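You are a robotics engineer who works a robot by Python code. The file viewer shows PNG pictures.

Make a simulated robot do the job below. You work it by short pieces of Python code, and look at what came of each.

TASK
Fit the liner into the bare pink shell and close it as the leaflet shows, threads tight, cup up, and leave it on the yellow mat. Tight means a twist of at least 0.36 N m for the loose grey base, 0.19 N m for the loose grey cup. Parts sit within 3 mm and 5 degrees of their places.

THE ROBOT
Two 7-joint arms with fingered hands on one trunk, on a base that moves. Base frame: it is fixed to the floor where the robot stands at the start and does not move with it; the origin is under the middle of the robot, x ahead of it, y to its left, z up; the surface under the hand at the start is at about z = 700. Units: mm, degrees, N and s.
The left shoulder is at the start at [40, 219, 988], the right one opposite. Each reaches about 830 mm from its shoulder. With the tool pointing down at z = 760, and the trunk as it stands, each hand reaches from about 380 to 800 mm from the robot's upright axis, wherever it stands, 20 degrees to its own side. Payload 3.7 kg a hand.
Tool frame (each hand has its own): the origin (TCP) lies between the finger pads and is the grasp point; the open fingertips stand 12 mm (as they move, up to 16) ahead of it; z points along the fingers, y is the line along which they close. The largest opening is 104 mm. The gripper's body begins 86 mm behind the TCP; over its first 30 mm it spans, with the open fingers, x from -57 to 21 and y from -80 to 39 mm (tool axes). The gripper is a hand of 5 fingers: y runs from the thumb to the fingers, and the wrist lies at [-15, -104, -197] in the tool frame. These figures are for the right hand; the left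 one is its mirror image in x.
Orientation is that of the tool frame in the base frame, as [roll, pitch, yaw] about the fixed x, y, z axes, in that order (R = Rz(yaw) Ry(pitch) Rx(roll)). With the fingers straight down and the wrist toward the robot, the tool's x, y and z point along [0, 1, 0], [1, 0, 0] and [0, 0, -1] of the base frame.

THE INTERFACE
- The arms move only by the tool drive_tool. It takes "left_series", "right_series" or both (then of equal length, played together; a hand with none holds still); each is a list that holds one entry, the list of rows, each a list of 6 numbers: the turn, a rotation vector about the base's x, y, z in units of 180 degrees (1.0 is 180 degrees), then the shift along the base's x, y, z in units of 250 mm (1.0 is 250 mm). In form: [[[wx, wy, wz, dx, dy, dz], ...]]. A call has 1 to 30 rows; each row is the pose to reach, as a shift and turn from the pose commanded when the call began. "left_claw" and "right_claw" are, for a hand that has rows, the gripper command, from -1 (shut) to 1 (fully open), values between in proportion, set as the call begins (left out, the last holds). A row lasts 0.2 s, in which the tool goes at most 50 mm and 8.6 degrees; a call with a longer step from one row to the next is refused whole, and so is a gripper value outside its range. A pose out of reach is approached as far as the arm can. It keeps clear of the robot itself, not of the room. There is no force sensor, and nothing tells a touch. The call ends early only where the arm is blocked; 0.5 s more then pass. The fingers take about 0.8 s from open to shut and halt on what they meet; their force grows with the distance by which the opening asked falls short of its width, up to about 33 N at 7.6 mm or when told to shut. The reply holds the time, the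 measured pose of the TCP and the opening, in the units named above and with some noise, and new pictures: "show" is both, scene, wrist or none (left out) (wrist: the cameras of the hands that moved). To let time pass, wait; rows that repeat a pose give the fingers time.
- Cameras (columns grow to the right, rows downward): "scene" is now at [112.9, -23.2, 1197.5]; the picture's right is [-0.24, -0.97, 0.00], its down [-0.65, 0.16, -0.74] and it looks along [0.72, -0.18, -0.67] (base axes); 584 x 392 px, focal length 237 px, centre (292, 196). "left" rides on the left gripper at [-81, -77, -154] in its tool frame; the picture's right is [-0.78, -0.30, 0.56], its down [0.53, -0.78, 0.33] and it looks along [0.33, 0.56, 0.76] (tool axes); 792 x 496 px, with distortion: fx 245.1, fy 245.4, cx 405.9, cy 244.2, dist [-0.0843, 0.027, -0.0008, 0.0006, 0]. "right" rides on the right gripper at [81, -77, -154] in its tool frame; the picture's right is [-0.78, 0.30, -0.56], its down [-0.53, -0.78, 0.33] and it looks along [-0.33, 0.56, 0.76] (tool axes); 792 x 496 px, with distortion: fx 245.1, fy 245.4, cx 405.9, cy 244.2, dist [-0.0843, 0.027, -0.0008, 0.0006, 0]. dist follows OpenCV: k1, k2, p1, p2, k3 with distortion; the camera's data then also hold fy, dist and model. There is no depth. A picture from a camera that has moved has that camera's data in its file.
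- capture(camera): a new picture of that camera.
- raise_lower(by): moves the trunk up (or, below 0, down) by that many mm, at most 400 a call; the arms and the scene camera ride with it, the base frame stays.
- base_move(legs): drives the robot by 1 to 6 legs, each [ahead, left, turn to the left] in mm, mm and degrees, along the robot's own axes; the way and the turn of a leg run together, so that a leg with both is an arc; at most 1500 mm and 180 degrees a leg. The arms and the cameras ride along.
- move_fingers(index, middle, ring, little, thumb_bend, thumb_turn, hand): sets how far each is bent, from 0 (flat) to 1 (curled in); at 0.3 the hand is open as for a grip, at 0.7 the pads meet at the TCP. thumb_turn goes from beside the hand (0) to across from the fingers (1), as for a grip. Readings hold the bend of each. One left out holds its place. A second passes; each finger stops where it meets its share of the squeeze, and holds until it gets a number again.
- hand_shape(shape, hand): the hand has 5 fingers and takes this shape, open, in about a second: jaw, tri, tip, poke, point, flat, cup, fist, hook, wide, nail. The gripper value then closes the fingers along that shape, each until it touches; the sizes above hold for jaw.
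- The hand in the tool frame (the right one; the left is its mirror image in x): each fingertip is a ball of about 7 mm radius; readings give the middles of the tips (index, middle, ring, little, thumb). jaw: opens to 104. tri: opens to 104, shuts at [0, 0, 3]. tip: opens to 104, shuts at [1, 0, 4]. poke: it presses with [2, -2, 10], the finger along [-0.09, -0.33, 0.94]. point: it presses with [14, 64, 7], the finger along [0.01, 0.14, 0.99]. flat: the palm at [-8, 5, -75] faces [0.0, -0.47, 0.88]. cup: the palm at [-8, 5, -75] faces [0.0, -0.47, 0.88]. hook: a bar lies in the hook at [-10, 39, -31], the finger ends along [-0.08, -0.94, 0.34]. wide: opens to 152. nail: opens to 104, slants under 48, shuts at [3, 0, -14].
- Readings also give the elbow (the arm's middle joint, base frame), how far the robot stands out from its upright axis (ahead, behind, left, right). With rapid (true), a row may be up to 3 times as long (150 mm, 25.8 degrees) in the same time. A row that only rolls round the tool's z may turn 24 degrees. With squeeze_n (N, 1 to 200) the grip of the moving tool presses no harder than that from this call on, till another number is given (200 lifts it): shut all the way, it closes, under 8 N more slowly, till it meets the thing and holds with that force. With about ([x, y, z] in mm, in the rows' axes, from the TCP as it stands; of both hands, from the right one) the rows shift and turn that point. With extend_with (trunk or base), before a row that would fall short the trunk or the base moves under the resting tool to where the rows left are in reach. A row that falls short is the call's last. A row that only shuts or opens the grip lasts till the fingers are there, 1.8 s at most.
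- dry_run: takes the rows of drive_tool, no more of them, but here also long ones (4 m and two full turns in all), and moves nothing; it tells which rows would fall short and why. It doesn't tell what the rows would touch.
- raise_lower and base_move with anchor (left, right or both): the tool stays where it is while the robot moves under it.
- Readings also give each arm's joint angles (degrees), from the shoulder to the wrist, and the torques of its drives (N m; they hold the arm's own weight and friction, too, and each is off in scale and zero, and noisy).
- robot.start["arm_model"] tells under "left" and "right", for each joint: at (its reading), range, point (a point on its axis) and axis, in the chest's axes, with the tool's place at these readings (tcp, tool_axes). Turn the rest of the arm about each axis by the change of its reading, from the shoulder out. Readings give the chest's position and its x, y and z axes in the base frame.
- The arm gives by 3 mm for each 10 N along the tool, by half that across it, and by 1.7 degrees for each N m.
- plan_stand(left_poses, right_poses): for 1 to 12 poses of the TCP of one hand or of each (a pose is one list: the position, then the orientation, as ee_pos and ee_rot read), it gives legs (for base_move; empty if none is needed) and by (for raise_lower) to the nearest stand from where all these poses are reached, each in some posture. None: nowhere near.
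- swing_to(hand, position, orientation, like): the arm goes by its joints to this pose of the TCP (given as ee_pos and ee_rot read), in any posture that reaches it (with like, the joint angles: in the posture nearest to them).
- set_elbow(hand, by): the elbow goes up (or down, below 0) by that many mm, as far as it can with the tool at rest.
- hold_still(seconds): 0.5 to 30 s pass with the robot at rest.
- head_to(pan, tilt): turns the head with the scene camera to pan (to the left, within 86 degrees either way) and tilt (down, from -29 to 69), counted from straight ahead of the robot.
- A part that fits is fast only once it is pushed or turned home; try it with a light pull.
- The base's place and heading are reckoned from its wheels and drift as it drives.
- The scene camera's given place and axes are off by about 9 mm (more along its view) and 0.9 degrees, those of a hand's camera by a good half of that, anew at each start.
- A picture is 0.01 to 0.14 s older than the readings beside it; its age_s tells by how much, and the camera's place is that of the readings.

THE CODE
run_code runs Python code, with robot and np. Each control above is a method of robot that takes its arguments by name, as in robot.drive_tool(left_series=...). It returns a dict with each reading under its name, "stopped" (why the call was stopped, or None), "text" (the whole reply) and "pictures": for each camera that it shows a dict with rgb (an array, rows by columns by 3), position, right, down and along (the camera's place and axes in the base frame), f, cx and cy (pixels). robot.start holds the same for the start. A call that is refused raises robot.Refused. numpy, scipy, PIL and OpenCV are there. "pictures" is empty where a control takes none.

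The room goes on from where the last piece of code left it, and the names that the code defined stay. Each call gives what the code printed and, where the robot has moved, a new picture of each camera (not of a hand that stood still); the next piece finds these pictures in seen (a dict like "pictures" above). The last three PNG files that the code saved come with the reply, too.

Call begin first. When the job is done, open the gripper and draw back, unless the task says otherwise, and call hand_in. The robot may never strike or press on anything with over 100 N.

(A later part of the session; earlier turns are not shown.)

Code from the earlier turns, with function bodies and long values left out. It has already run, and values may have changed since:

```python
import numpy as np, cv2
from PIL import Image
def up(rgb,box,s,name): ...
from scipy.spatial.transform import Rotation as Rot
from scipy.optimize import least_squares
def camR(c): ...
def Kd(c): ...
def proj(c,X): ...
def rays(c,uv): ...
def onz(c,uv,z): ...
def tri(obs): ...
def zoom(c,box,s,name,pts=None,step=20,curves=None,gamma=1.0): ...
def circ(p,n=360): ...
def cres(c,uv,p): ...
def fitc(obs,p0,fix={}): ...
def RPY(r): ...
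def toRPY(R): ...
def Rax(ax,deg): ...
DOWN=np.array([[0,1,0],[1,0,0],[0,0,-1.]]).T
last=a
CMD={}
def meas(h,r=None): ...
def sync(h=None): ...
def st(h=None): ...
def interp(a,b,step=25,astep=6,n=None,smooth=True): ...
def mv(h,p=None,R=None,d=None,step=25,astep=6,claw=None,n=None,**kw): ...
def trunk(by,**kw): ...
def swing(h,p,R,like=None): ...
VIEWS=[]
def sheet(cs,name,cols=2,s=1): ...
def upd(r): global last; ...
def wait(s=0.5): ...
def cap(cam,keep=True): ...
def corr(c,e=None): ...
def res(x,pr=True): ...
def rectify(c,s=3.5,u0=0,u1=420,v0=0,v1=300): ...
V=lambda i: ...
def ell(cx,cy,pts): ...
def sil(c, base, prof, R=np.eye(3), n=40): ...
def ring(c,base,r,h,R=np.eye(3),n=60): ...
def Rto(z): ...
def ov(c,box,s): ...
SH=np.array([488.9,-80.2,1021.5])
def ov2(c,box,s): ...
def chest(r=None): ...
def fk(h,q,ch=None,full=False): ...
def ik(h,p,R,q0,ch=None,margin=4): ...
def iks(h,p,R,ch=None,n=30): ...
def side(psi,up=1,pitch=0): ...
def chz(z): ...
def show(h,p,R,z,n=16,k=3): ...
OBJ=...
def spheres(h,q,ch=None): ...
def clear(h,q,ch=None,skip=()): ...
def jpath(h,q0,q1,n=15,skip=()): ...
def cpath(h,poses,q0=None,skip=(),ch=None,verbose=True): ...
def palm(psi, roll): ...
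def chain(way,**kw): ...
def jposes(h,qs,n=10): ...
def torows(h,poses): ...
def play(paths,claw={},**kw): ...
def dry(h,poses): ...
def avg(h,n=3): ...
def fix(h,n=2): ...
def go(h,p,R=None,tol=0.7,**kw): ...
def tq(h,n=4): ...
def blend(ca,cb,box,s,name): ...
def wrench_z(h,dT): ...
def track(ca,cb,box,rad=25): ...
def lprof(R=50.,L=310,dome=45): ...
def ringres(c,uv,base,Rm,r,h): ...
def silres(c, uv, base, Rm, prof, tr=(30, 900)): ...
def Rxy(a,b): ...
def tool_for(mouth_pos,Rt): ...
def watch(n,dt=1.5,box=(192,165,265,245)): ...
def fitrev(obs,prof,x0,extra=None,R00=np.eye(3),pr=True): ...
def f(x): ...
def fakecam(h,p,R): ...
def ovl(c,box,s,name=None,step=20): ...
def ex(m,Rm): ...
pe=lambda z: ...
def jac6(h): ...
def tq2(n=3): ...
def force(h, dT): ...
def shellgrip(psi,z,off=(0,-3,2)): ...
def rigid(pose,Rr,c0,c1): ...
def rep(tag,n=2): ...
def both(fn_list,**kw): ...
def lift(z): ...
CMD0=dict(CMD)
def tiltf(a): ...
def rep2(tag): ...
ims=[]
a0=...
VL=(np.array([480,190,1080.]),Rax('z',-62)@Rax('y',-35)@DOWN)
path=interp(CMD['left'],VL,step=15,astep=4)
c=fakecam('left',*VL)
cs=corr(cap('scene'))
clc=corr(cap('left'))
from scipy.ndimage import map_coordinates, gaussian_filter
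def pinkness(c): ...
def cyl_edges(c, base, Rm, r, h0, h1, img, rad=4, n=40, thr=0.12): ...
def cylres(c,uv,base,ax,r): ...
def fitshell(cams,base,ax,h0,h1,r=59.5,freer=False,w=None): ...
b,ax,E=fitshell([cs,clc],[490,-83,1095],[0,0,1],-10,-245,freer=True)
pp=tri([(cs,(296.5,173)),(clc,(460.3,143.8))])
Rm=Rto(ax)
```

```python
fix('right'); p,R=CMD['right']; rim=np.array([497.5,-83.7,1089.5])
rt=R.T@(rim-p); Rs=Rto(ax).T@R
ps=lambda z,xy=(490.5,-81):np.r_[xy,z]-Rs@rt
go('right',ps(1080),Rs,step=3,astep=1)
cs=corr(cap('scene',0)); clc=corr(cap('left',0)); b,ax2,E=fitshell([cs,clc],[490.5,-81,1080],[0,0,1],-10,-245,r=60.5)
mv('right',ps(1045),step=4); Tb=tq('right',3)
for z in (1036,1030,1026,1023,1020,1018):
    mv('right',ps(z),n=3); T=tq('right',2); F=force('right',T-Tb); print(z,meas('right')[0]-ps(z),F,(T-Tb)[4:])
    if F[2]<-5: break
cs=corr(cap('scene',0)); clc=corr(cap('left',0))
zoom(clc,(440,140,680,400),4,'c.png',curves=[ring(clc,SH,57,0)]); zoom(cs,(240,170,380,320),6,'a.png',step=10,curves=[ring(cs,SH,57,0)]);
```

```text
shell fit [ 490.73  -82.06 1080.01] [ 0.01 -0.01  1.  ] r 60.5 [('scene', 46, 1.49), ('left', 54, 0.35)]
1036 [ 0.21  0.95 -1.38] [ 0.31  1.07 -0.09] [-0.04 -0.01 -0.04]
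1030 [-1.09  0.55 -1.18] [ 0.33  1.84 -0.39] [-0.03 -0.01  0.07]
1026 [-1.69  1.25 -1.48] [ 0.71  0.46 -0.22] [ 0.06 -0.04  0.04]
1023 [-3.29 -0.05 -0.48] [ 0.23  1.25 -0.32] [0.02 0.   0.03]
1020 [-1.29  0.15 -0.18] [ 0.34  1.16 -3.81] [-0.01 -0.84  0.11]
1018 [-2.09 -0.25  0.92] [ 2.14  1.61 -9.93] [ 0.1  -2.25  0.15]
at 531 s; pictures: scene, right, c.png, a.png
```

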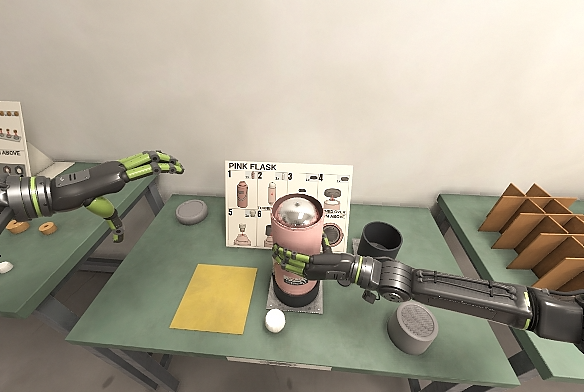

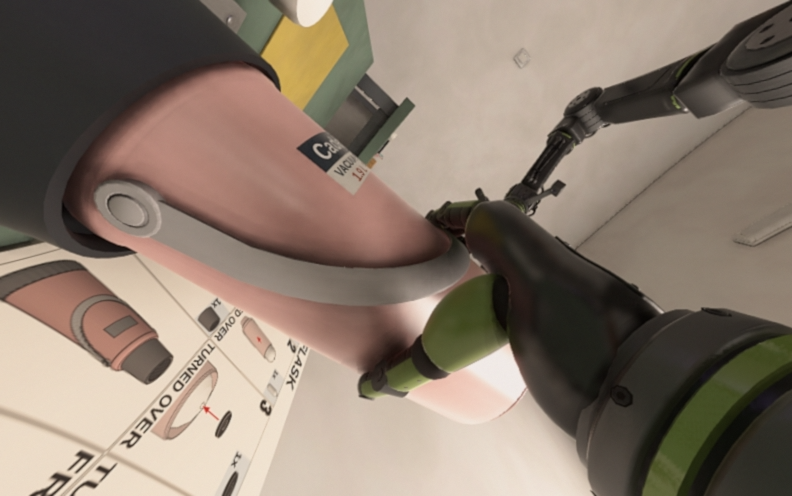

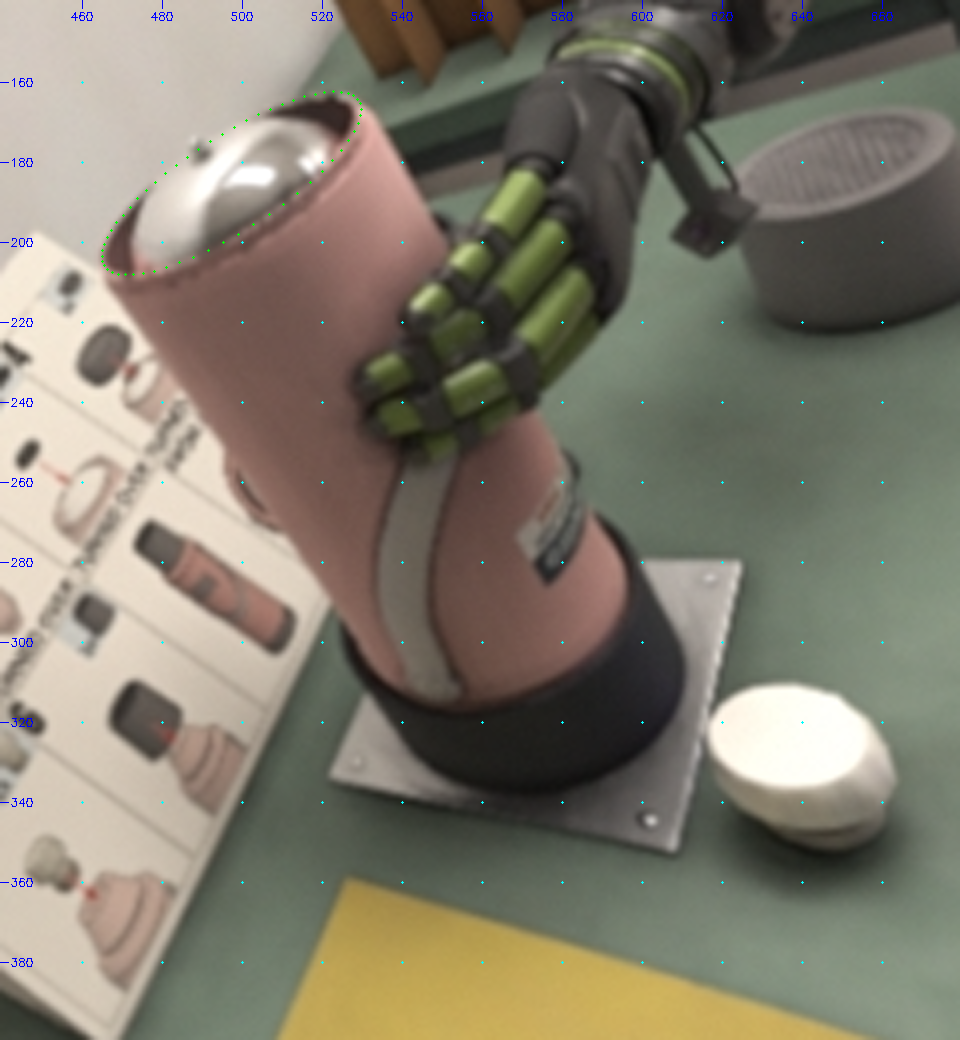

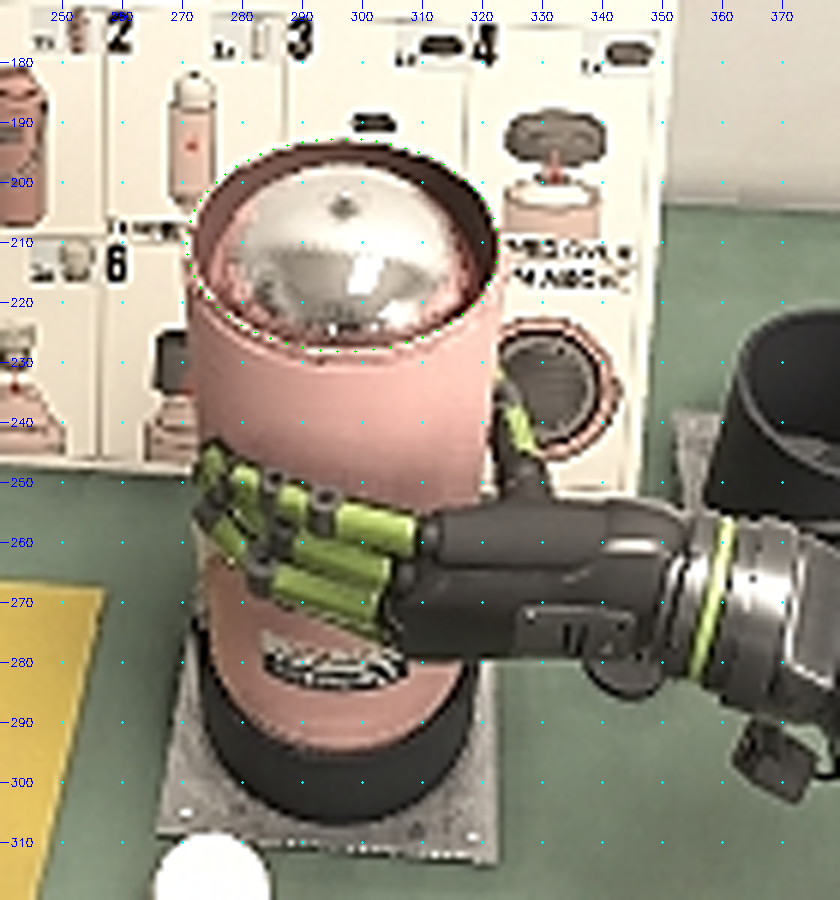

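```python
mv('right',ps(1019.5),n=2); mv('right',claw=1,n=5)
p,R=CMD['right']; mv('right',p-R[:,2]*75+[0,0,25],step=10)
vs=[]
for pl,Rl_ in [((500,10,1130),Rax('z',-55)@Rax('y',-20)@DOWN),((520,-20,1110),Rax('z',-30)@DOWN)]:
    path=interp(CMD['left'],(np.array(pl,float),Rl_),step=15,astep=4); cpath('left',path)
    play({'left':path}); wait(); vs.append(corr(cap('left')))
st(); cs=corr(cap('scene'))
for c,n in zip(vs,'ab'):
    u=proj(c,SH)[0]; zoom(c,(u[0]-90,u[1]-80,u[0]+90,u[1]+80),5,n+'.png',step=10,curves=[ring(c,SH,57,0)])
```

```text
left end q [ 140.   30. -134.  106.  -40.   13.  168.] margin (4, 7) ikerr 0.001 {}
left end q [ 139.    9. -142.   84.  -17.   32.  168.] margin (4, 7) ikerr 0.274 {'shell': (96, 'fing')}
left pos [ 515.7   -8.  1118.1] rpy [172.    1.4  48.9] w 152.0 err [-4.3 12.   8.1] [ -5.8   -5.7  -10.98] 
   q [148.7, 8.9, -146.5, 98.5, -20.0, 16.2, 173.5] tq [11.11, 2.67, 2.91, -3.99, 0.0, -0.59, -0.04] bend [0.14, 0.16, 0.13, 0.0, 0.0, 1.0] elbow [218.4, 257.7, 1424.5]
right pos [ 408.9 -109.4  945.3] rpy [-62.7  85.2 -40.9] w 152.2 err [-2.69  0.02 -1.41] [ 0.15 -0.27 -0.11] 
   q [24.7, 68.8, -63.6, 127.3, 48.7, 14.1, -92.5] tq [7.3, 8.65, 3.43, 3.23, 0.17, 1.26, 0.07] bend [0.14, 0.16, 0.13, 0.0, 0.0, 1.0] elbow [104.3, -508.9, 1049.2]
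at 542 s; pictures: scene, right, left, a.png, b.png
```

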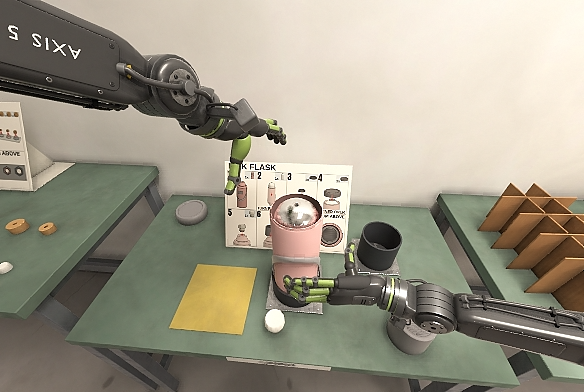

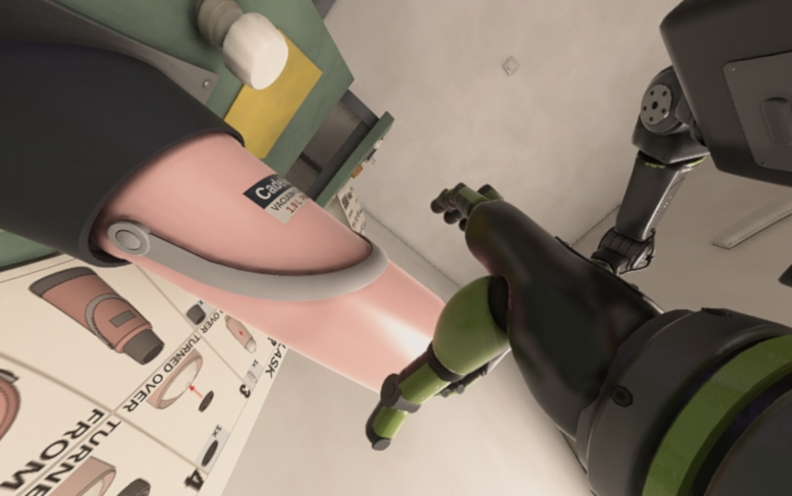

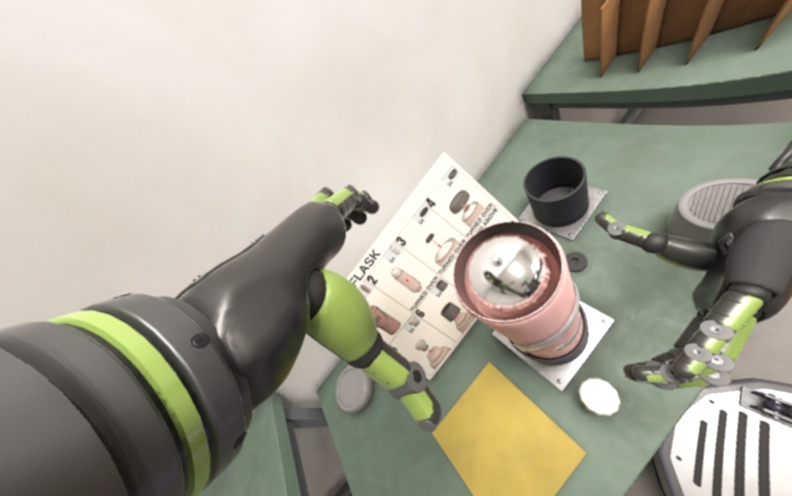

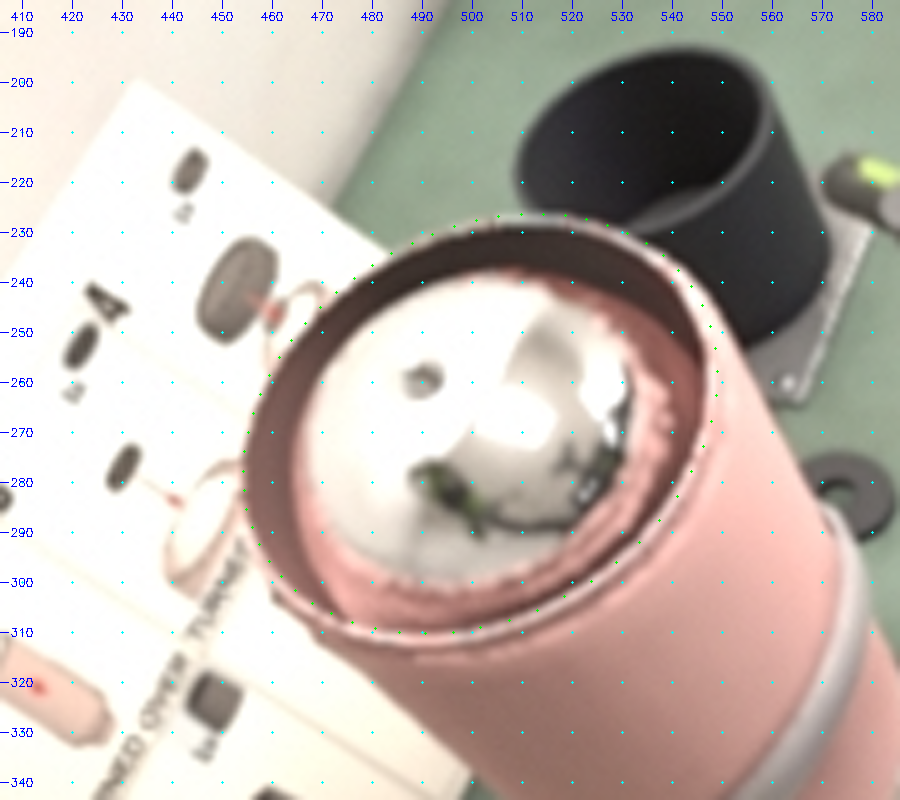

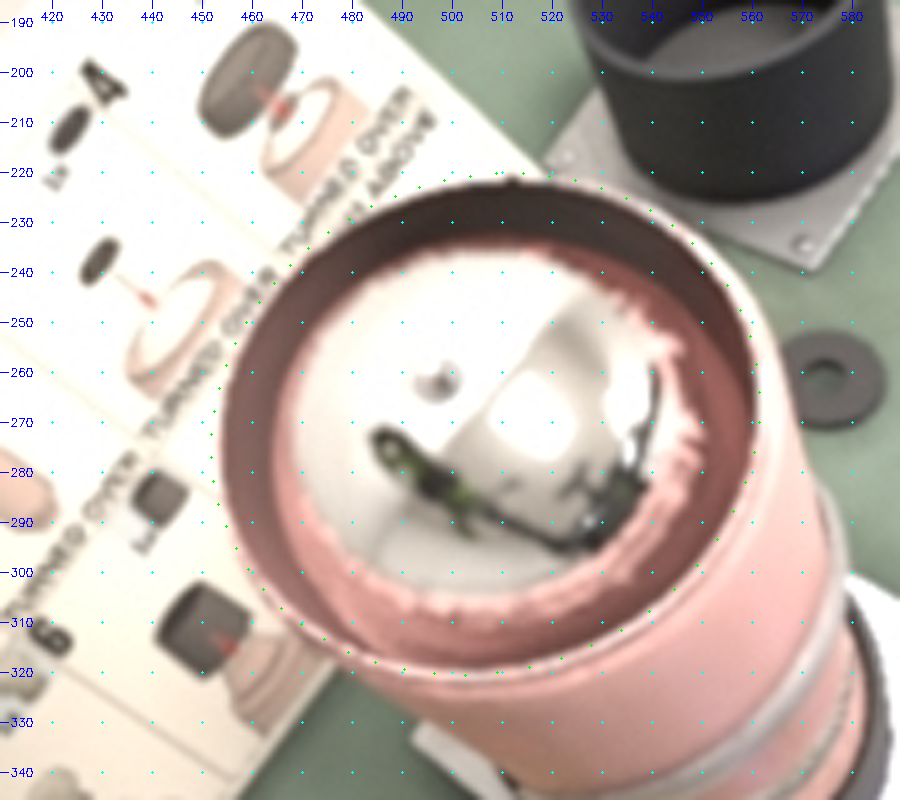

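```python
print([l for l in last['text'].split('\n') if 'short' in l or 'limit' in l])
print(tri([(vs[0],(490.3,259.6)),(vs[1],(497.3,262.3)),(cs,(296.8,204))]))
def ringpts(c,base,r,h,Rm,img,rad=3,n=48,sign=1,thr=0.0,arc=None):
    a=np.linspace(0,2*np.pi,n,endpoint=False); uv=ring(c,base,r,h,Rm,n); uo=ring(c,base,r+1,h,Rm,n); 
    T=np.roll(uv,-1,0)-np.roll(uv,1,0); N=np.c_[T[:,1],-T[:,0]]; N/=np.linalg.norm(N,axis=1)[:,None]; N*=np.sign(((uo-uv)*N).sum(1))[:,None]
    t=np.arange(-rad,rad+.01,.1); out=[]
    for k,(u,nn) in enumerate(zip(uv,N)):
        if arc is not None and not arc(np.degrees(a[k])): continue
        if not(6<u[0]<img.shape[1]-6 and 6<u[1]<img.shape[0]-6): continue
        v=map_coordinates(img,[u[1]+t*nn[1],u[0]+t*nn[0]],order=3,prefilter=False); g=sign*np.gradient(v,t); j=g.argmax()
        if g[j]>thr and 2<j<len(t)-3: out.append(u+t[j]*nn)
    return np.array(out)
grey=lambda c:c['rgb'].astype(float).mean(2)
o=[(c,ringpts(c,SH,55.5,0,np.eye(3),grey(c),thr=12)) for c in vs+[cs]]
print('inner rim',fitc(o,[490,-81,1021,55.5]),[len(x[1]) for x in o])
_play=play
def play(paths,claw={},**kw):
    r=_play(paths,claw,**kw)
    for h in paths:
        p,R=meas(h); dp=np.linalg.norm(p-CMD[h][0]); da=np.degrees(Rot.from_matrix(R@CMD[h][1].T).magnitude())
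        if dp>8 or da>3: print('WARNING',h,'off by',round(dp,1),round(da,1),[l for l in r['text'].split('\n') if 'short' in l])
    return r
sync('left'); q0=last['left_joint angles']
for tgt in [((500,200,1150),Rax('z',-62)@Rax('y',-35)@DOWN)]:
    q1,e=ik('left',tgt[0],tgt[1],[95,65,-75,105,130,-35,-30]); print(np.round(q1),e)
    path=interp(CMD['left'],(np.array(tgt[0],float),tgt[1]),step=20,astep=4); cpath('left',path)
    play({'left':path}); st('left')
    q0=last['left_joint angles']; print(jpath('left',q0,q1)); print([np.round(p) for p,R in jposes('left',[q0,q1],6)])
```

```text
[]
(array([ 490.5 ,  -80.94, 1033.1 ]), [array([ 0.7, -0.7]), array([-1.2, -1.5]), array([-0.8,  0.7])])
inner rim (array([ 489.47,  -80.23, 1019.82,   55.94]), np.float64(0.6576896420984287)) [48, 48, 46]
[ 89.  69. -73. 100. 136. -46. -44.] 0.0007005454936047102
left end q [ 123.   69. -116.  100.  -22.   39.  120.] margin (4, 3) ikerr 0.066 {}
left pos [ 498.5  199.3 1151.7] rpy [144.6   0.1  27.8] w 152.0 err [-1.5 -0.7  1.7] [-0.4 -0.1 -0.2] 
   q [127.8, 68.2, -121.0, 100.6, -18.7, 38.4, 117.7] tq [9.64, -6.16, 6.82, 0.45, 0.53, -0.28, 0.03] bend [0.14, 0.16, 0.13, 0.0, 0.0, 1.0] elbow [149.8, 506.7, 1236.5]
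{}
[array([ 538.,  192., 1226.]), array([ 582.,  221., 1259.]), array([ 610.,  254., 1242.]), array([ 606.,  262., 1195.]), array([ 566.,  240., 1154.]), array([ 500.,  202., 1150.])]
at 546 s; pictures: scene, left
```

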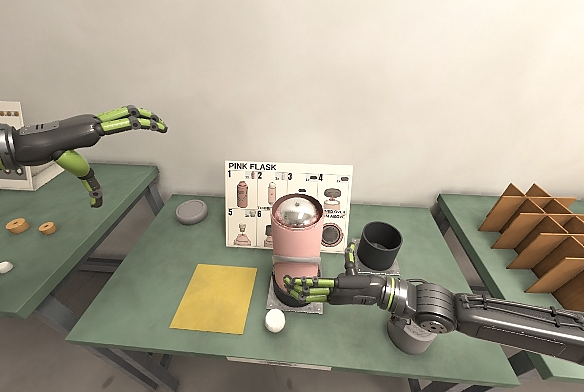

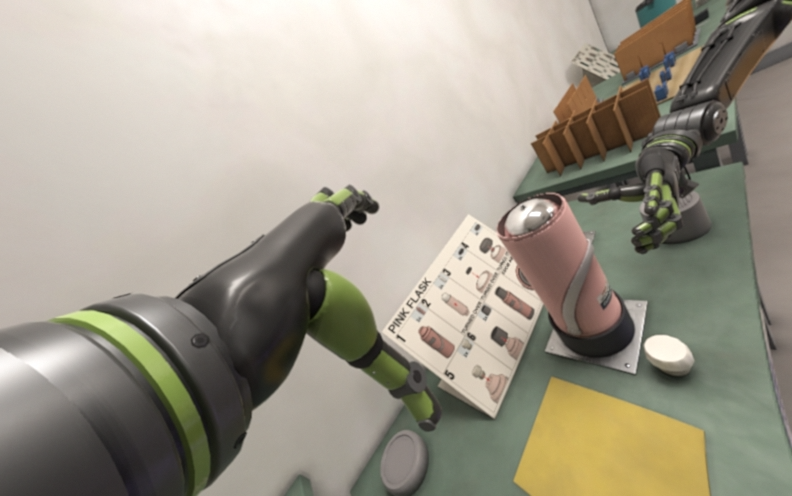

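```python
try:
    swing('left',(500,200,1150),Rax('z',-62)@Rax('y',-35)@DOWN,like=q1); st('left')
except robot.Refused as e: print(e)
OBJ['shell']=(490,-80.5,62,700,1040)
PAD=np.array([478,-242,700.])
sync('right')
for yaw in (45,60):
    Rp=Rax('z',yaw)@DOWN
    way=[CMD['right'],((420,-190,1040),palm(30,170)),((480,-260,1050),Rax('z',yaw)@Rax('y',-70)@Rax('z',0)@DOWN),((478,-250,1000),Rp),(PAD+[0,0,130],Rp)]
    q=None
    for i in range(4): q=cpath('right',chain(way[i:i+2]),q)
    cpath('right',chain([way[-1],(PAD+[0,0,14],Rp)]),q)
    cpath('right',chain([way[-1],(PAD+[0,0,380],Rp),((490,-81,1060),Rp)]),q,skip=('shell',))
    print(dry('right',[(np.array(p,float),R) for p,R in way[1:]]+[(PAD+[0,0,14],Rp)]))
```

```text
left pos [ 499.8  202.1 1147.8] rpy [145.6   0.2  28.3] w 152.0 err [-0.2  2.1 -2.2] [0.43 0.46 0.3 ] 
   q [88.4, 69.7, -71.7, 100.5, -45.3, 46.3, 137.5] tq [11.9, -1.75, 5.48, 1.81, 0.84, -0.49, -0.17] bend [0.14, 0.16, 0.13, 0.0, 0.0, 1.0] elbow [169.0, 509.6, 1169.3]
right end q [ 54.  86. -80. 121.  24.  38. -36.] margin (17, 4) ikerr 0.0 {'shell': (43, 'fing'), 'cup': (75, 'cam')}
right end q [ 56.  84. -81. 108.  52.  44.  25.] margin (24, 4) ikerr 0.0 {'shell': (52, 'fing')}
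right end q [ 131.   61. -136.  107.  -67.   40.  167.] margin (5, 7) ikerr 0.001 {'shell': (47, 'fing')}
right end q [ 108.   53. -143.  102.  -76.   14.  168.] margin (4, 7) ikerr 0.008 {'leaf': (87, 'fing'), 'shell': (40, 'fing'), 'cup': (84, 'thumb'), 'lholder': (77, 'palm')}
right end q [  85.   48. -136.   88.  -77.    4.  163.] margin (4, 7) ikerr 0.007 {'table': (12, 'thumb'), 'leaf': (29, 'fing'), 'shell': (39, 'fing'), 'cup': (66, 'thumb'), 'lholder': (22, 'palm')}
right end q [ 139.   27. -143.  101.  -36.   28.  166.] margin (4, 3) ikerr 0.09 {'lholder': (90, 'thumb')}
every row is in reach
right end q [ 54.  86. -80. 121.  24.  38. -36.] margin (17, 4) ikerr 0.0 {'shell': (43, 'fing'), 'cup': (75, 'cam')}
right end q [ 62.  78. -84.  94.  31.  56.  49.] margin (25, 4) ikerr 0.0 {'shell': (53, 'fing')}
right end q [ 105.   65. -103.  100.  -66.   56.  149.] margin (23, 7) ikerr 0.0 {'shell': (32, 'fing')}
right end q [  85.   60. -109.   95.  -70.   35.  140.] margin (24, 7) ikerr 0.0 {'leaf': (99, 'fing'), 'shell': (24, 'fing'), 'cup': (92, 'thumb'), 'lholder': (61, 'thumb')}
right end q [  68.   52. -106.   81.  -63.   26.  124.] margin (34, 7) ikerr 0.0 {'table': (12, 'thumb'), 'leaf': (41, 'fing'), 'shell': (24, 'fing'), 'cup': (67, 'cam'), 'lholder': (13, 'palm')}
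right end q [ 128.   35. -126.  100.  -52.   39.  165.] margin (6, 7) ikerr 0.0 {'lholder': (75, 'thumb')}
every row is in reach
at 550 s; pictures: scene, left
```

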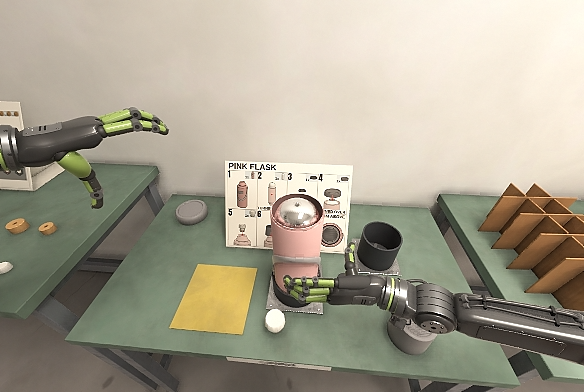

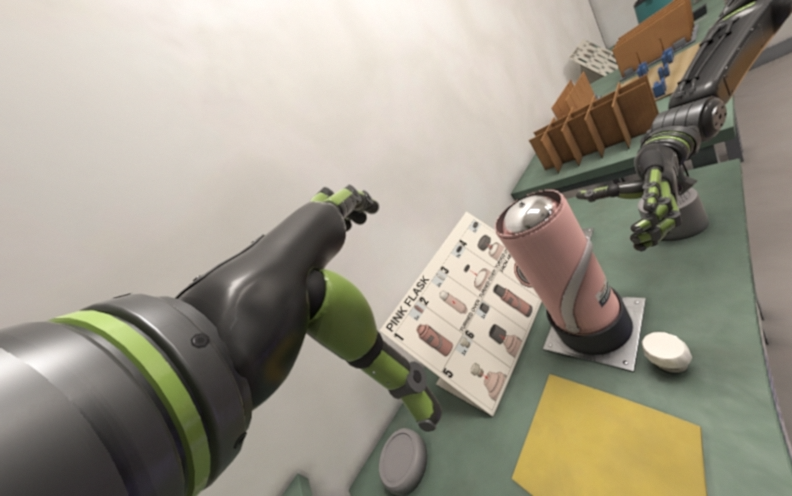

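```python
def jplan(h,qs,n=8,skip=()):
    q0=np.array(last[h+'_joint angles']); qs=[q0]+[np.array(q,float) for q in qs]
    ps=jposes(h,qs,n); off=CMD[h][0]-fk(h,q0)[0]
    ps=[(p+off*max(0,1-i/n),R) for i,(p,R) in enumerate(ps)]
    print([np.round(p).astype(int).tolist() for p,R in ps[n//2-1::n//2]])
    for qa,qb in zip(qs[:-1],qs[1:]): print('  ',jpath(h,qa,qb,skip=skip))
    path=chain([CMD[h]]+ps,step=20,astep=5); cpath(h,path,skip=skip)
    return path
sync()
Rp=Rax('z',50)@DOWN
qR,e=ik('right',(478,-270,1020),Rp,[80,65,-80,100,105,-55,-25]); print(np.round(qR),e)
pathR=jplan('right',[[35,85,-65,115,50,5,-85],[50,85,-70,105,60,-30,-70],qR])
qL,e=ik('left',(520,220,1100),Rax('z',-30)@DOWN,[95,55,-75,95,100,-65,10]); print(np.round(qL),e)
pathL=jplan('left',[[88,75,-72,95,-40,-30,130],[88,72,-72,95,30,-45,70],qL])
```

```text
[ 89.  69. -78. 103. 102. -64. -17.] 0.0008977298684014859
[[459, -203, 921], [494, -319, 924], [508, -399, 896], [496, -475, 883], [508, -380, 928], [478, -270, 1020]]
   {'table': (134, 'cam'), 'shell': (5, 'fing'), 'cup': (53, 'cam'), 'lholder': (98, 'fing')}
   {'table': (134, 'fing'), 'leaf': (134, 'fing'), 'shell': (83, 'fing'), 'cup': (87, 'cam'), 'lholder': (25, 'fing')}
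   {'table': (134, 'fing'), 'leaf': (120, 'fing'), 'shell': (60, 'fing'), 'cup': (139, 'fing'), 'lholder': (25, 'fing')}
right end q [ 66.  64. -50. 103.  94. -75. -16.] margin (18, 4) ikerr 0.0 {'shell': (3, 'fing'), 'cup': (52, 'cam'), 'lholder': (25, 'fing')}
[101.  56. -79. 100.  89. -72.  16.] 0.0003703817178235167
[[600, 286, 1255], [613, 448, 1344], [633, 478, 1281], [634, 461, 1187], [608, 338, 1130], [520, 220, 1100]]
   {}
   {}
   {}
left end q [113.  56. -96. 100.  95. -65.  16.] margin (33, 7) ikerr 0.0 {}
at 550 s; pictures: none, as the robot has not moved
```

```python
play({'left':pathL}); st('left')
p,R=CMD['right']
path=chain([CMD['right'],(p+[-25,-30,20],R),((420,-280,1020),R),((480,-380,1090),R)],step=15); cpath('right',path)
play({'right':path}); st('right')
qR,e=ik('right',(478,-290,1060),Rp,[80,65,-80,100,105,-55,-25]); print(np.round(qR),e)
q=np.array(last['right_joint angles']); 
pathR=jplan('right',[q+[18,0,-5,5,0,-30-q[5],0],qR])
```

```text
left pos [ 520.6  216.5 1102.7] rpy [179.6  -0.2  59.6] w 152.0 err [ 0.65 -3.52  2.67] [-0.02 -0.44 -0.4 ] 
   q [109.9, 56.2, -90.8, 99.9, 94.0, -67.2, 15.7] tq [11.63, -2.26, 6.87, 0.49, -0.23, 1.07, -0.06] bend [0.14, 0.16, 0.13, 0.0, 0.0, 1.0] elbow [221.2, 471.6, 1226.9]
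right end q [ 37.  93. -50.  94.   9.  58. -20.] margin (12, 4) ikerr 0.0 {'shell': (55, 'fing'), 'cup': (69, 'cam')}
right pos [ 479.6 -383.5 1090.4] rpy [-62.9  85.3 -41. ] w 152.2 err [-0.4 -3.5  0.4] [ 0.03 -0.03 -0.1 ] 
   q [33.5, 93.8, -47.1, 93.7, 9.8, 58.7, -20.2] tq [7.36, 13.41, 5.35, 0.31, 0.78, 0.22, 0.12] bend [0.14, 0.16, 0.13, 0.0, 0.0, 1.0] elbow [49.3, -536.6, 1173.7]
[ 93.  69. -76.  99. 105. -71. -19.] 4.329478699784301e-05
[[558, -508, 1111], [521, -653, 1149], [545, -520, 1045], [478, -290, 1060]]
   {}
   {'shell': (85, 'fing')}
right end q [ 72.  64. -48.  99.  97. -81. -17.] margin (34, 6) ikerr 0.001 {'shell': (85, 'fing')}
at 568 s; pictures: scene, right, left
```

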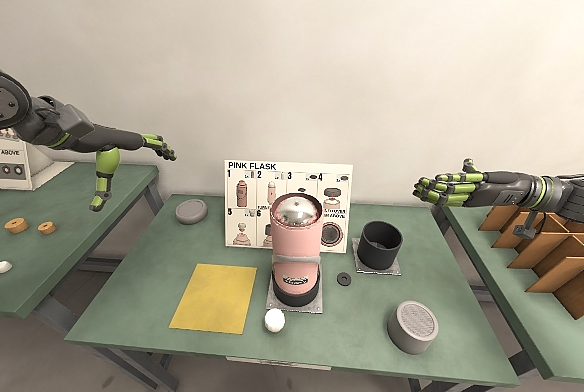

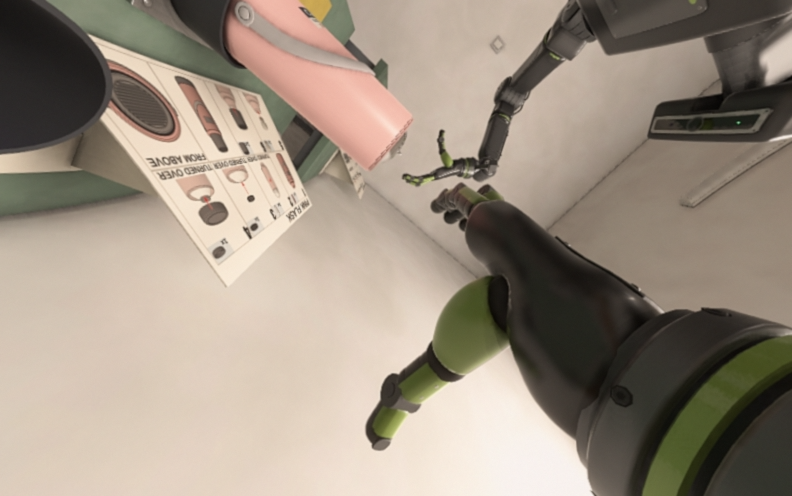

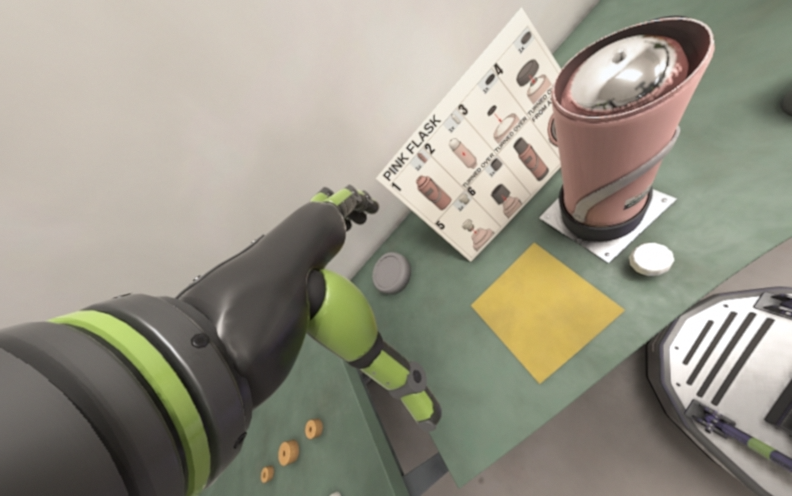

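```python
play({'right':pathR}); st('right')
upd(robot.hand_shape(shape='nail',hand='right')); mv('right',claw=0.2,n=4); print(last['right_width'],last['right_fingertips'])
path=interp(CMD['right'],(np.array([478,-262,800.]),Rp)); cpath('right',path); print(dry('right',[path[-1],(PAD+[0,0,14],Rp)]))
```

```text
right pos [ 477.9 -291.2 1059.3] rpy [180.    0.1 140.2] w 152.2 err [-0.09 -1.2  -0.7 ] [-0.06 -0.08  0.2 ] 
   q [71.1, 64.0, -45.8, 99.5, 97.0, -82.4, -16.9] tq [12.17, 3.57, 4.9, 0.05, 0.23, 0.74, 0.05] bend [0.14, 0.16, 0.13, 0.0, 0.0, 1.0] elbow [189.5, -498.6, 1121.2]
62.7 [[-0.2, 37.9, -2.6], [-8.8, -4.5, -46.6], [-24.7, -6.6, -54.8], [-36.3, -7.8, -61.4], [0.0, -38.9, -3.4]]
right end q [ 43.  60. -57.  97.  82. -49. -25.] margin (34, 6) ikerr 0.001 {'table': (98, 'fing'), 'leaf': (72, 'fing'), 'shell': (53, 'fing'), 'cup': (66, 'thumb'), 'lholder': (43, 'palm')}
every row is in reach
at 582 s; pictures: scene, right
```

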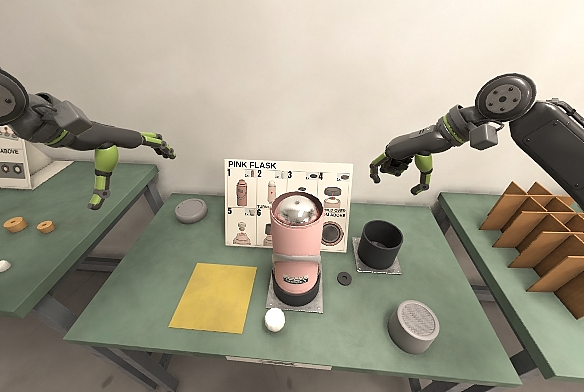

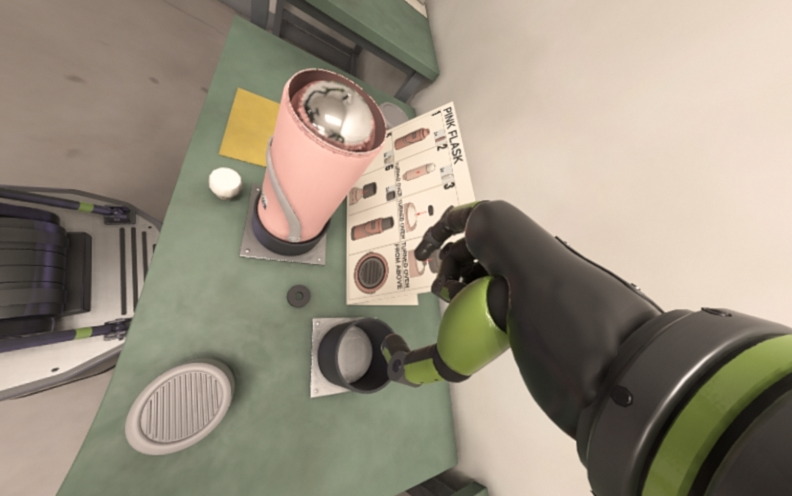

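```python
wait(); pv_=[cap('right')]
fix('right')
for p_,R_ in [((478,-255,900),Rp),((478,-250,800),Rp),((478,-243,745),Rp)]:
    go('right',p_,R_,step=18); pv_.append(cap('right'))
st('right')
ims=[]
for c in pv_:
    c=corr(c); u=proj(c,PAD+[0,0,4])[0]; r_=int(245*45/np.linalg.norm(c['position']-PAD))+6
    ims.append(cv2.resize(zoom(c,(u[0]-r_,u[1]-r_,u[0]+r_,u[1]+r_),600/(2*r_),None,step=10,curves=[ring(c,PAD,22,5,n=30)]),(600,600)))
Image.fromarray(np.vstack([np.hstack(ims[:2]),np.hstack(ims[2:])])).save('a.png')
```

```text
right pos [ 477.8 -243.   745.8] rpy [179.9   0.  140. ] w 62.7 err [-0.2  0.   0.8] [ 0.08 -0.06 -0.  ] 
   q [37.5, 54.5, -57.6, 91.9, 77.2, -43.7, -26.2] tq [11.34, 8.29, 4.63, 2.67, 0.18, 0.67, 0.01] bend [0.49, 0.93, 0.95, 0.96, 0.38, 1.0] elbow [170.4, -466.1, 1015.4]
at 598 s; pictures: scene, right, a.png
```

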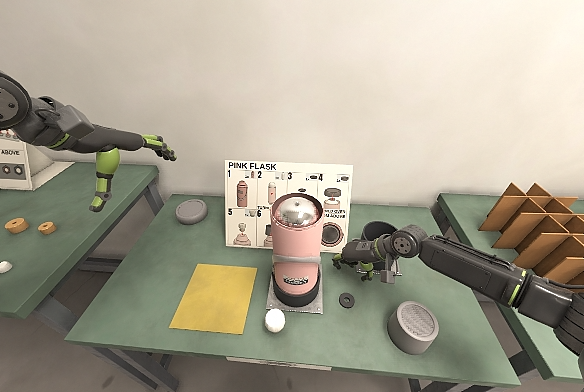

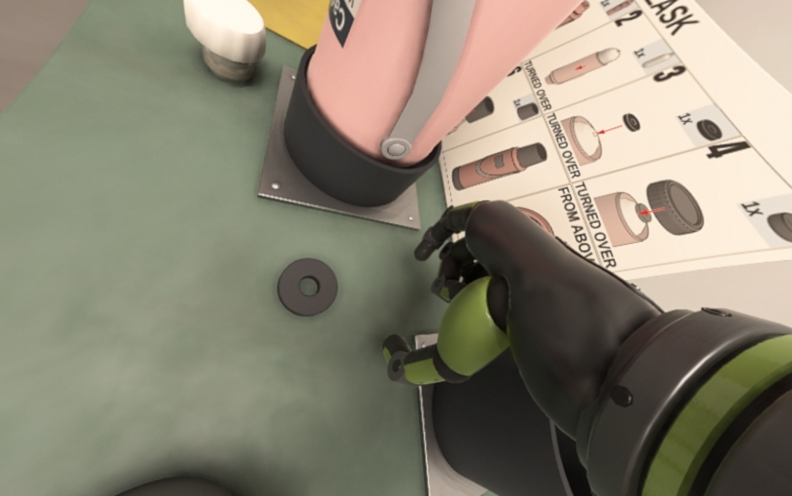

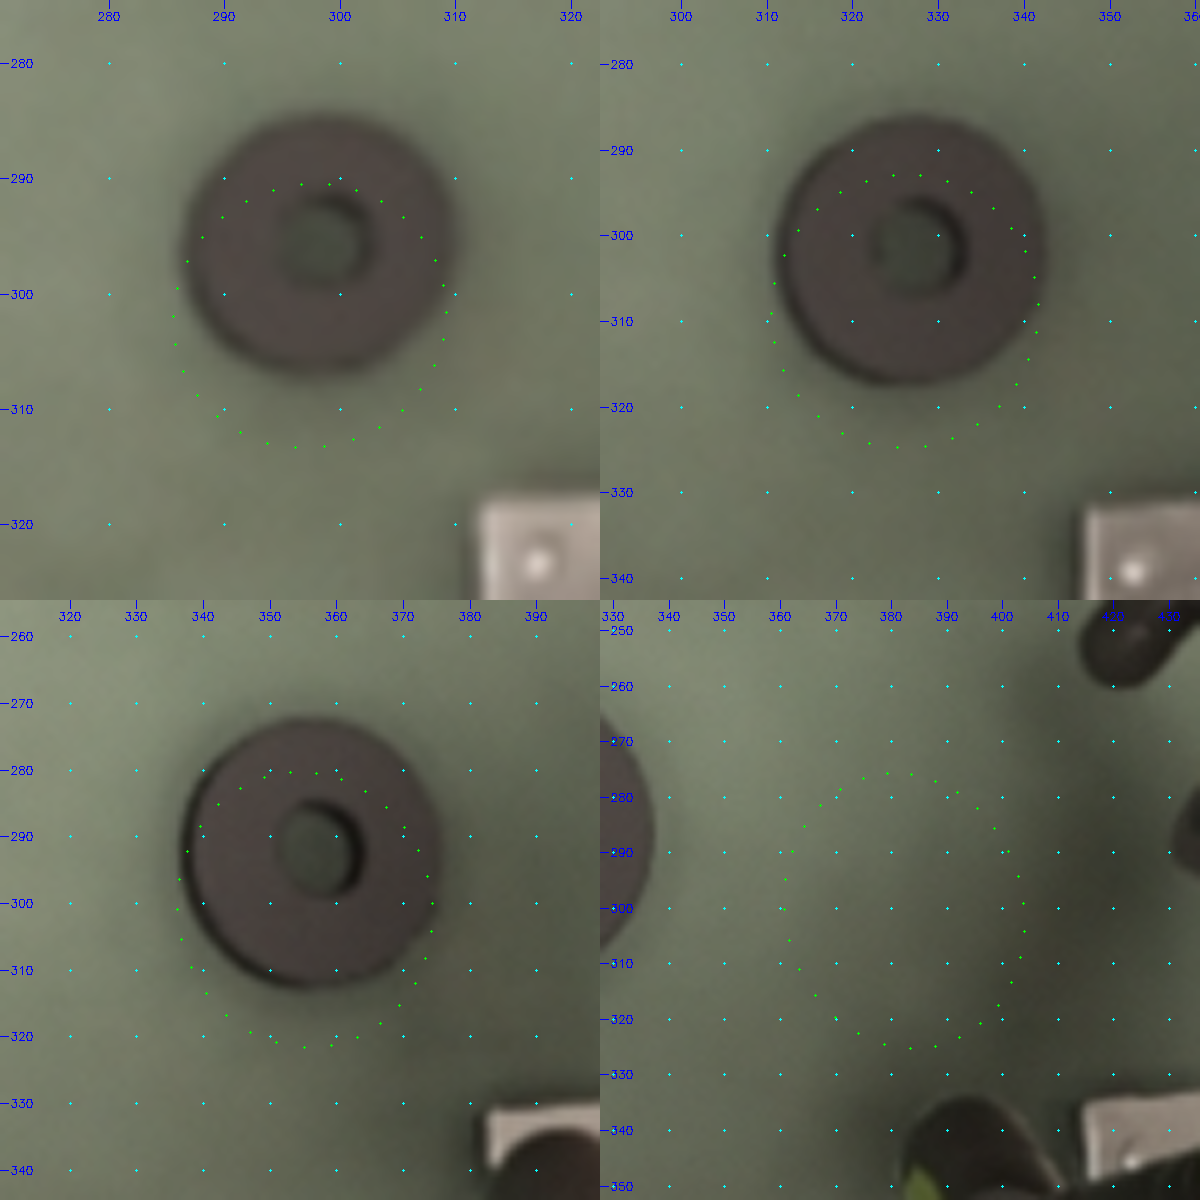

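```python
cA=cap('right',0); wait(2); cB=cap('right'); print(track(cA,cB,(275,255,340,320)))
def fitpad(c,guess,z=705,r=22,Rm=np.eye(3),rad=6):
    g=c['rgb'].astype(float); img=gaussian_filter(g[...,1]-g[...,0],0.7); p=np.r_[guess[:2],z,r]
    for it in range(3):
        uv=ringpts(c,p[:3],p[3],0,Rm,img,rad=rad if it==0 else 3,thr=0.8); p,e=fitc([(c,uv)],p,{2:z})
    return p,e,len(uv)
for c in pv_[:3]: print(fitpad(corr(c),[483,-233],z=703))
c=corr(cB); g=onz(c,(308,287),703)[0]; print(g,fitpad(c,g,z=703))
cs=corr(cap('scene')); print(onz(cs,(346.3,300.3),703), 'before',onz(cs,(344,278.6),703))
zoom(c,(265,245,350,330),10,'a.png',step=10)
blend(VIEWS[pv_[0]['id']-1] if VIEWS[pv_[0]['id']-1]['cam']=='scene' else [v for v in VIEWS[:pv_[0]['id']] if v['cam']=='scene'][-1],cs,(140,150,470,380),2.4,'b.png')
```

```text
[0.   0.03 1.  ]
(array([ 482.59, -230.57,  703.  ,   21.89]), np.float64(0.2119735591497176), 48)
(array([ 482.01, -232.61,  703.  ,   22.18]), np.float64(0.30369900871111), 48)
(array([ 483.03, -233.27,  703.  ,   22.29]), np.float64(0.5619894387097714), 48)
[ 416.85 -217.45  703.  ] (array([ 417.71, -216.71,  703.  ,   22.52]), np.float64(0.4825531323644249), 48)
[[ 417.9  -216.69  703.  ]] before [[ 485.39 -233.12  703.  ]]
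at 600 s; pictures: scene, a.png, b.png
```

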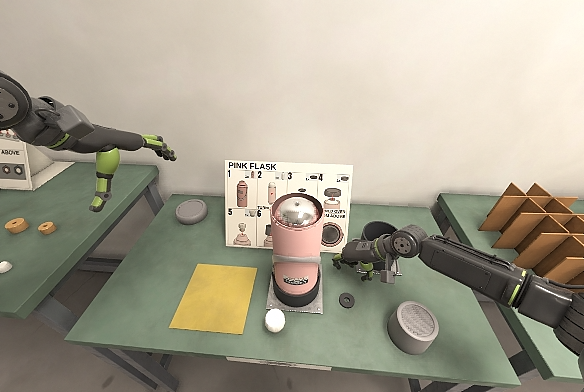

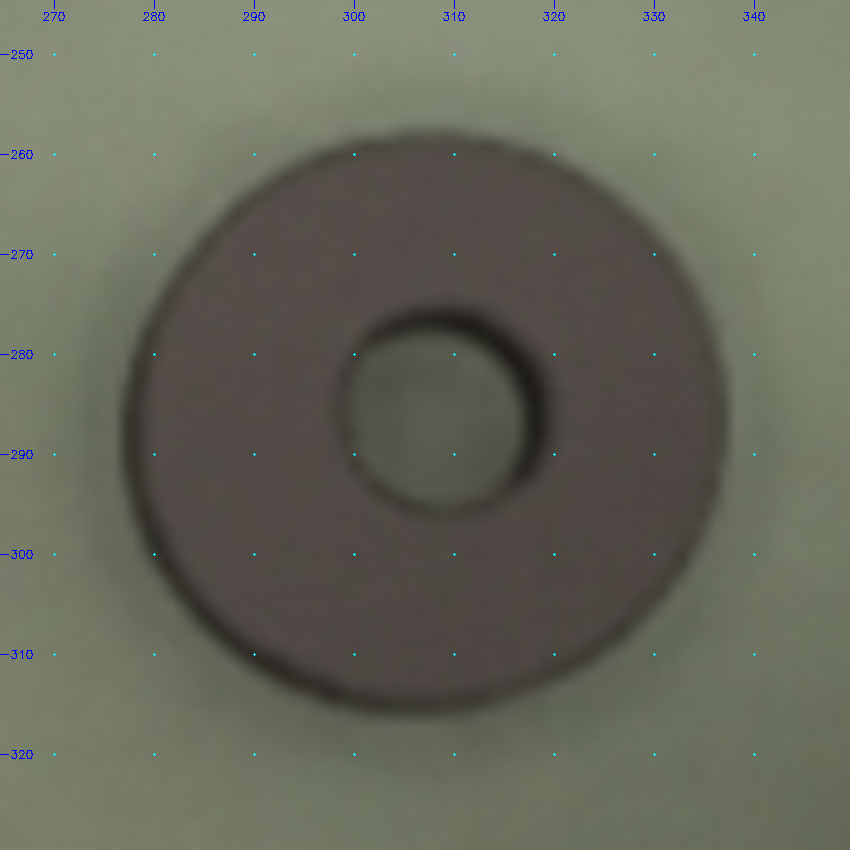

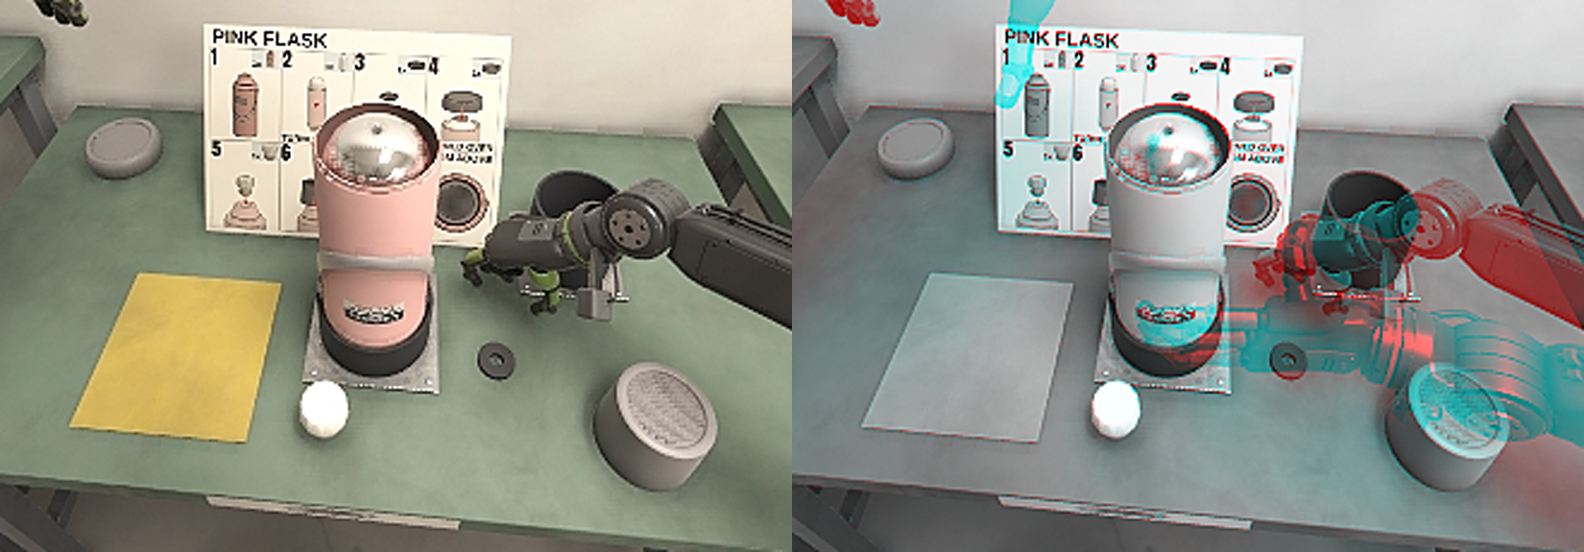

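```python
PAD=np.array([417.7,-216.7,700.])
mv('right',claw=0.04,n=4); print(last['right_width'],last['right_fingertips'])
cpath('right',chain([CMD['right'],(PAD+[0,0,45],Rp),(PAD+[0,0,4],Rp)]))
go('right',PAD+[0,0,45],Rp,step=12); c=corr(cap('right')); print(fitpad(c,PAD,z=703))
go('right',PAD+[0,0,18],Rp,step=6); c=corr(cap('right')); print(fitpad(c,PAD,z=703)); st('right')
p,R=meas('right'); tips=np.array(last['right_fingertips'])[[0,4]]@R.T+p; print(tips)
zoom(c,(330,220,480,380),6,'a.png',step=10,pts=proj(c,tips),curves=[ring(c,PAD,22,5,n=40)])
```

```text
53.3 [[0.5, 34.3, -8.9], [-8.9, -3.6, -48.3], [-24.8, -7.4, -55.3], [-36.5, -7.8, -61.8], [-0.4, -33.8, -12.0]]
right end q [ 29.  56. -61. 100.  65. -36. -15.] margin (38, 4) ikerr 0.0 {'table': (2, 'thumb'), 'leaf': (67, 'fing'), 'shell': (7, 'fing'), 'cup': (35, 'thumb'), 'lholder': (44, 'palm')}
(array([ 417.08, -216.94,  703.  ,   22.79]), np.float64(0.7894343916959176), 48)
(array([ 417.9 , -218.42,  703.  ,   23.44]), np.float64(1.042897123556309), 45)
right pos [ 417.7 -214.5  716.6] rpy [179.8   0.3 140. ] w 53.9 err [ 0.   2.2 -1.4] [-0.04 -0.36  0.  ] 
   q [30.7, 58.0, -61.2, 103.0, 63.8, -37.0, -12.6] tq [10.17, 8.54, 4.51, 3.46, 0.11, 0.77, 0.0] bend [0.55, 0.93, 0.95, 0.96, 0.38, 1.0] elbow [142.5, -479.3, 1007.9]
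[[ 439.31 -187.9   725.62]
 [ 395.89 -240.89  725.78]]
at 612 s; pictures: scene, right, a.png
```

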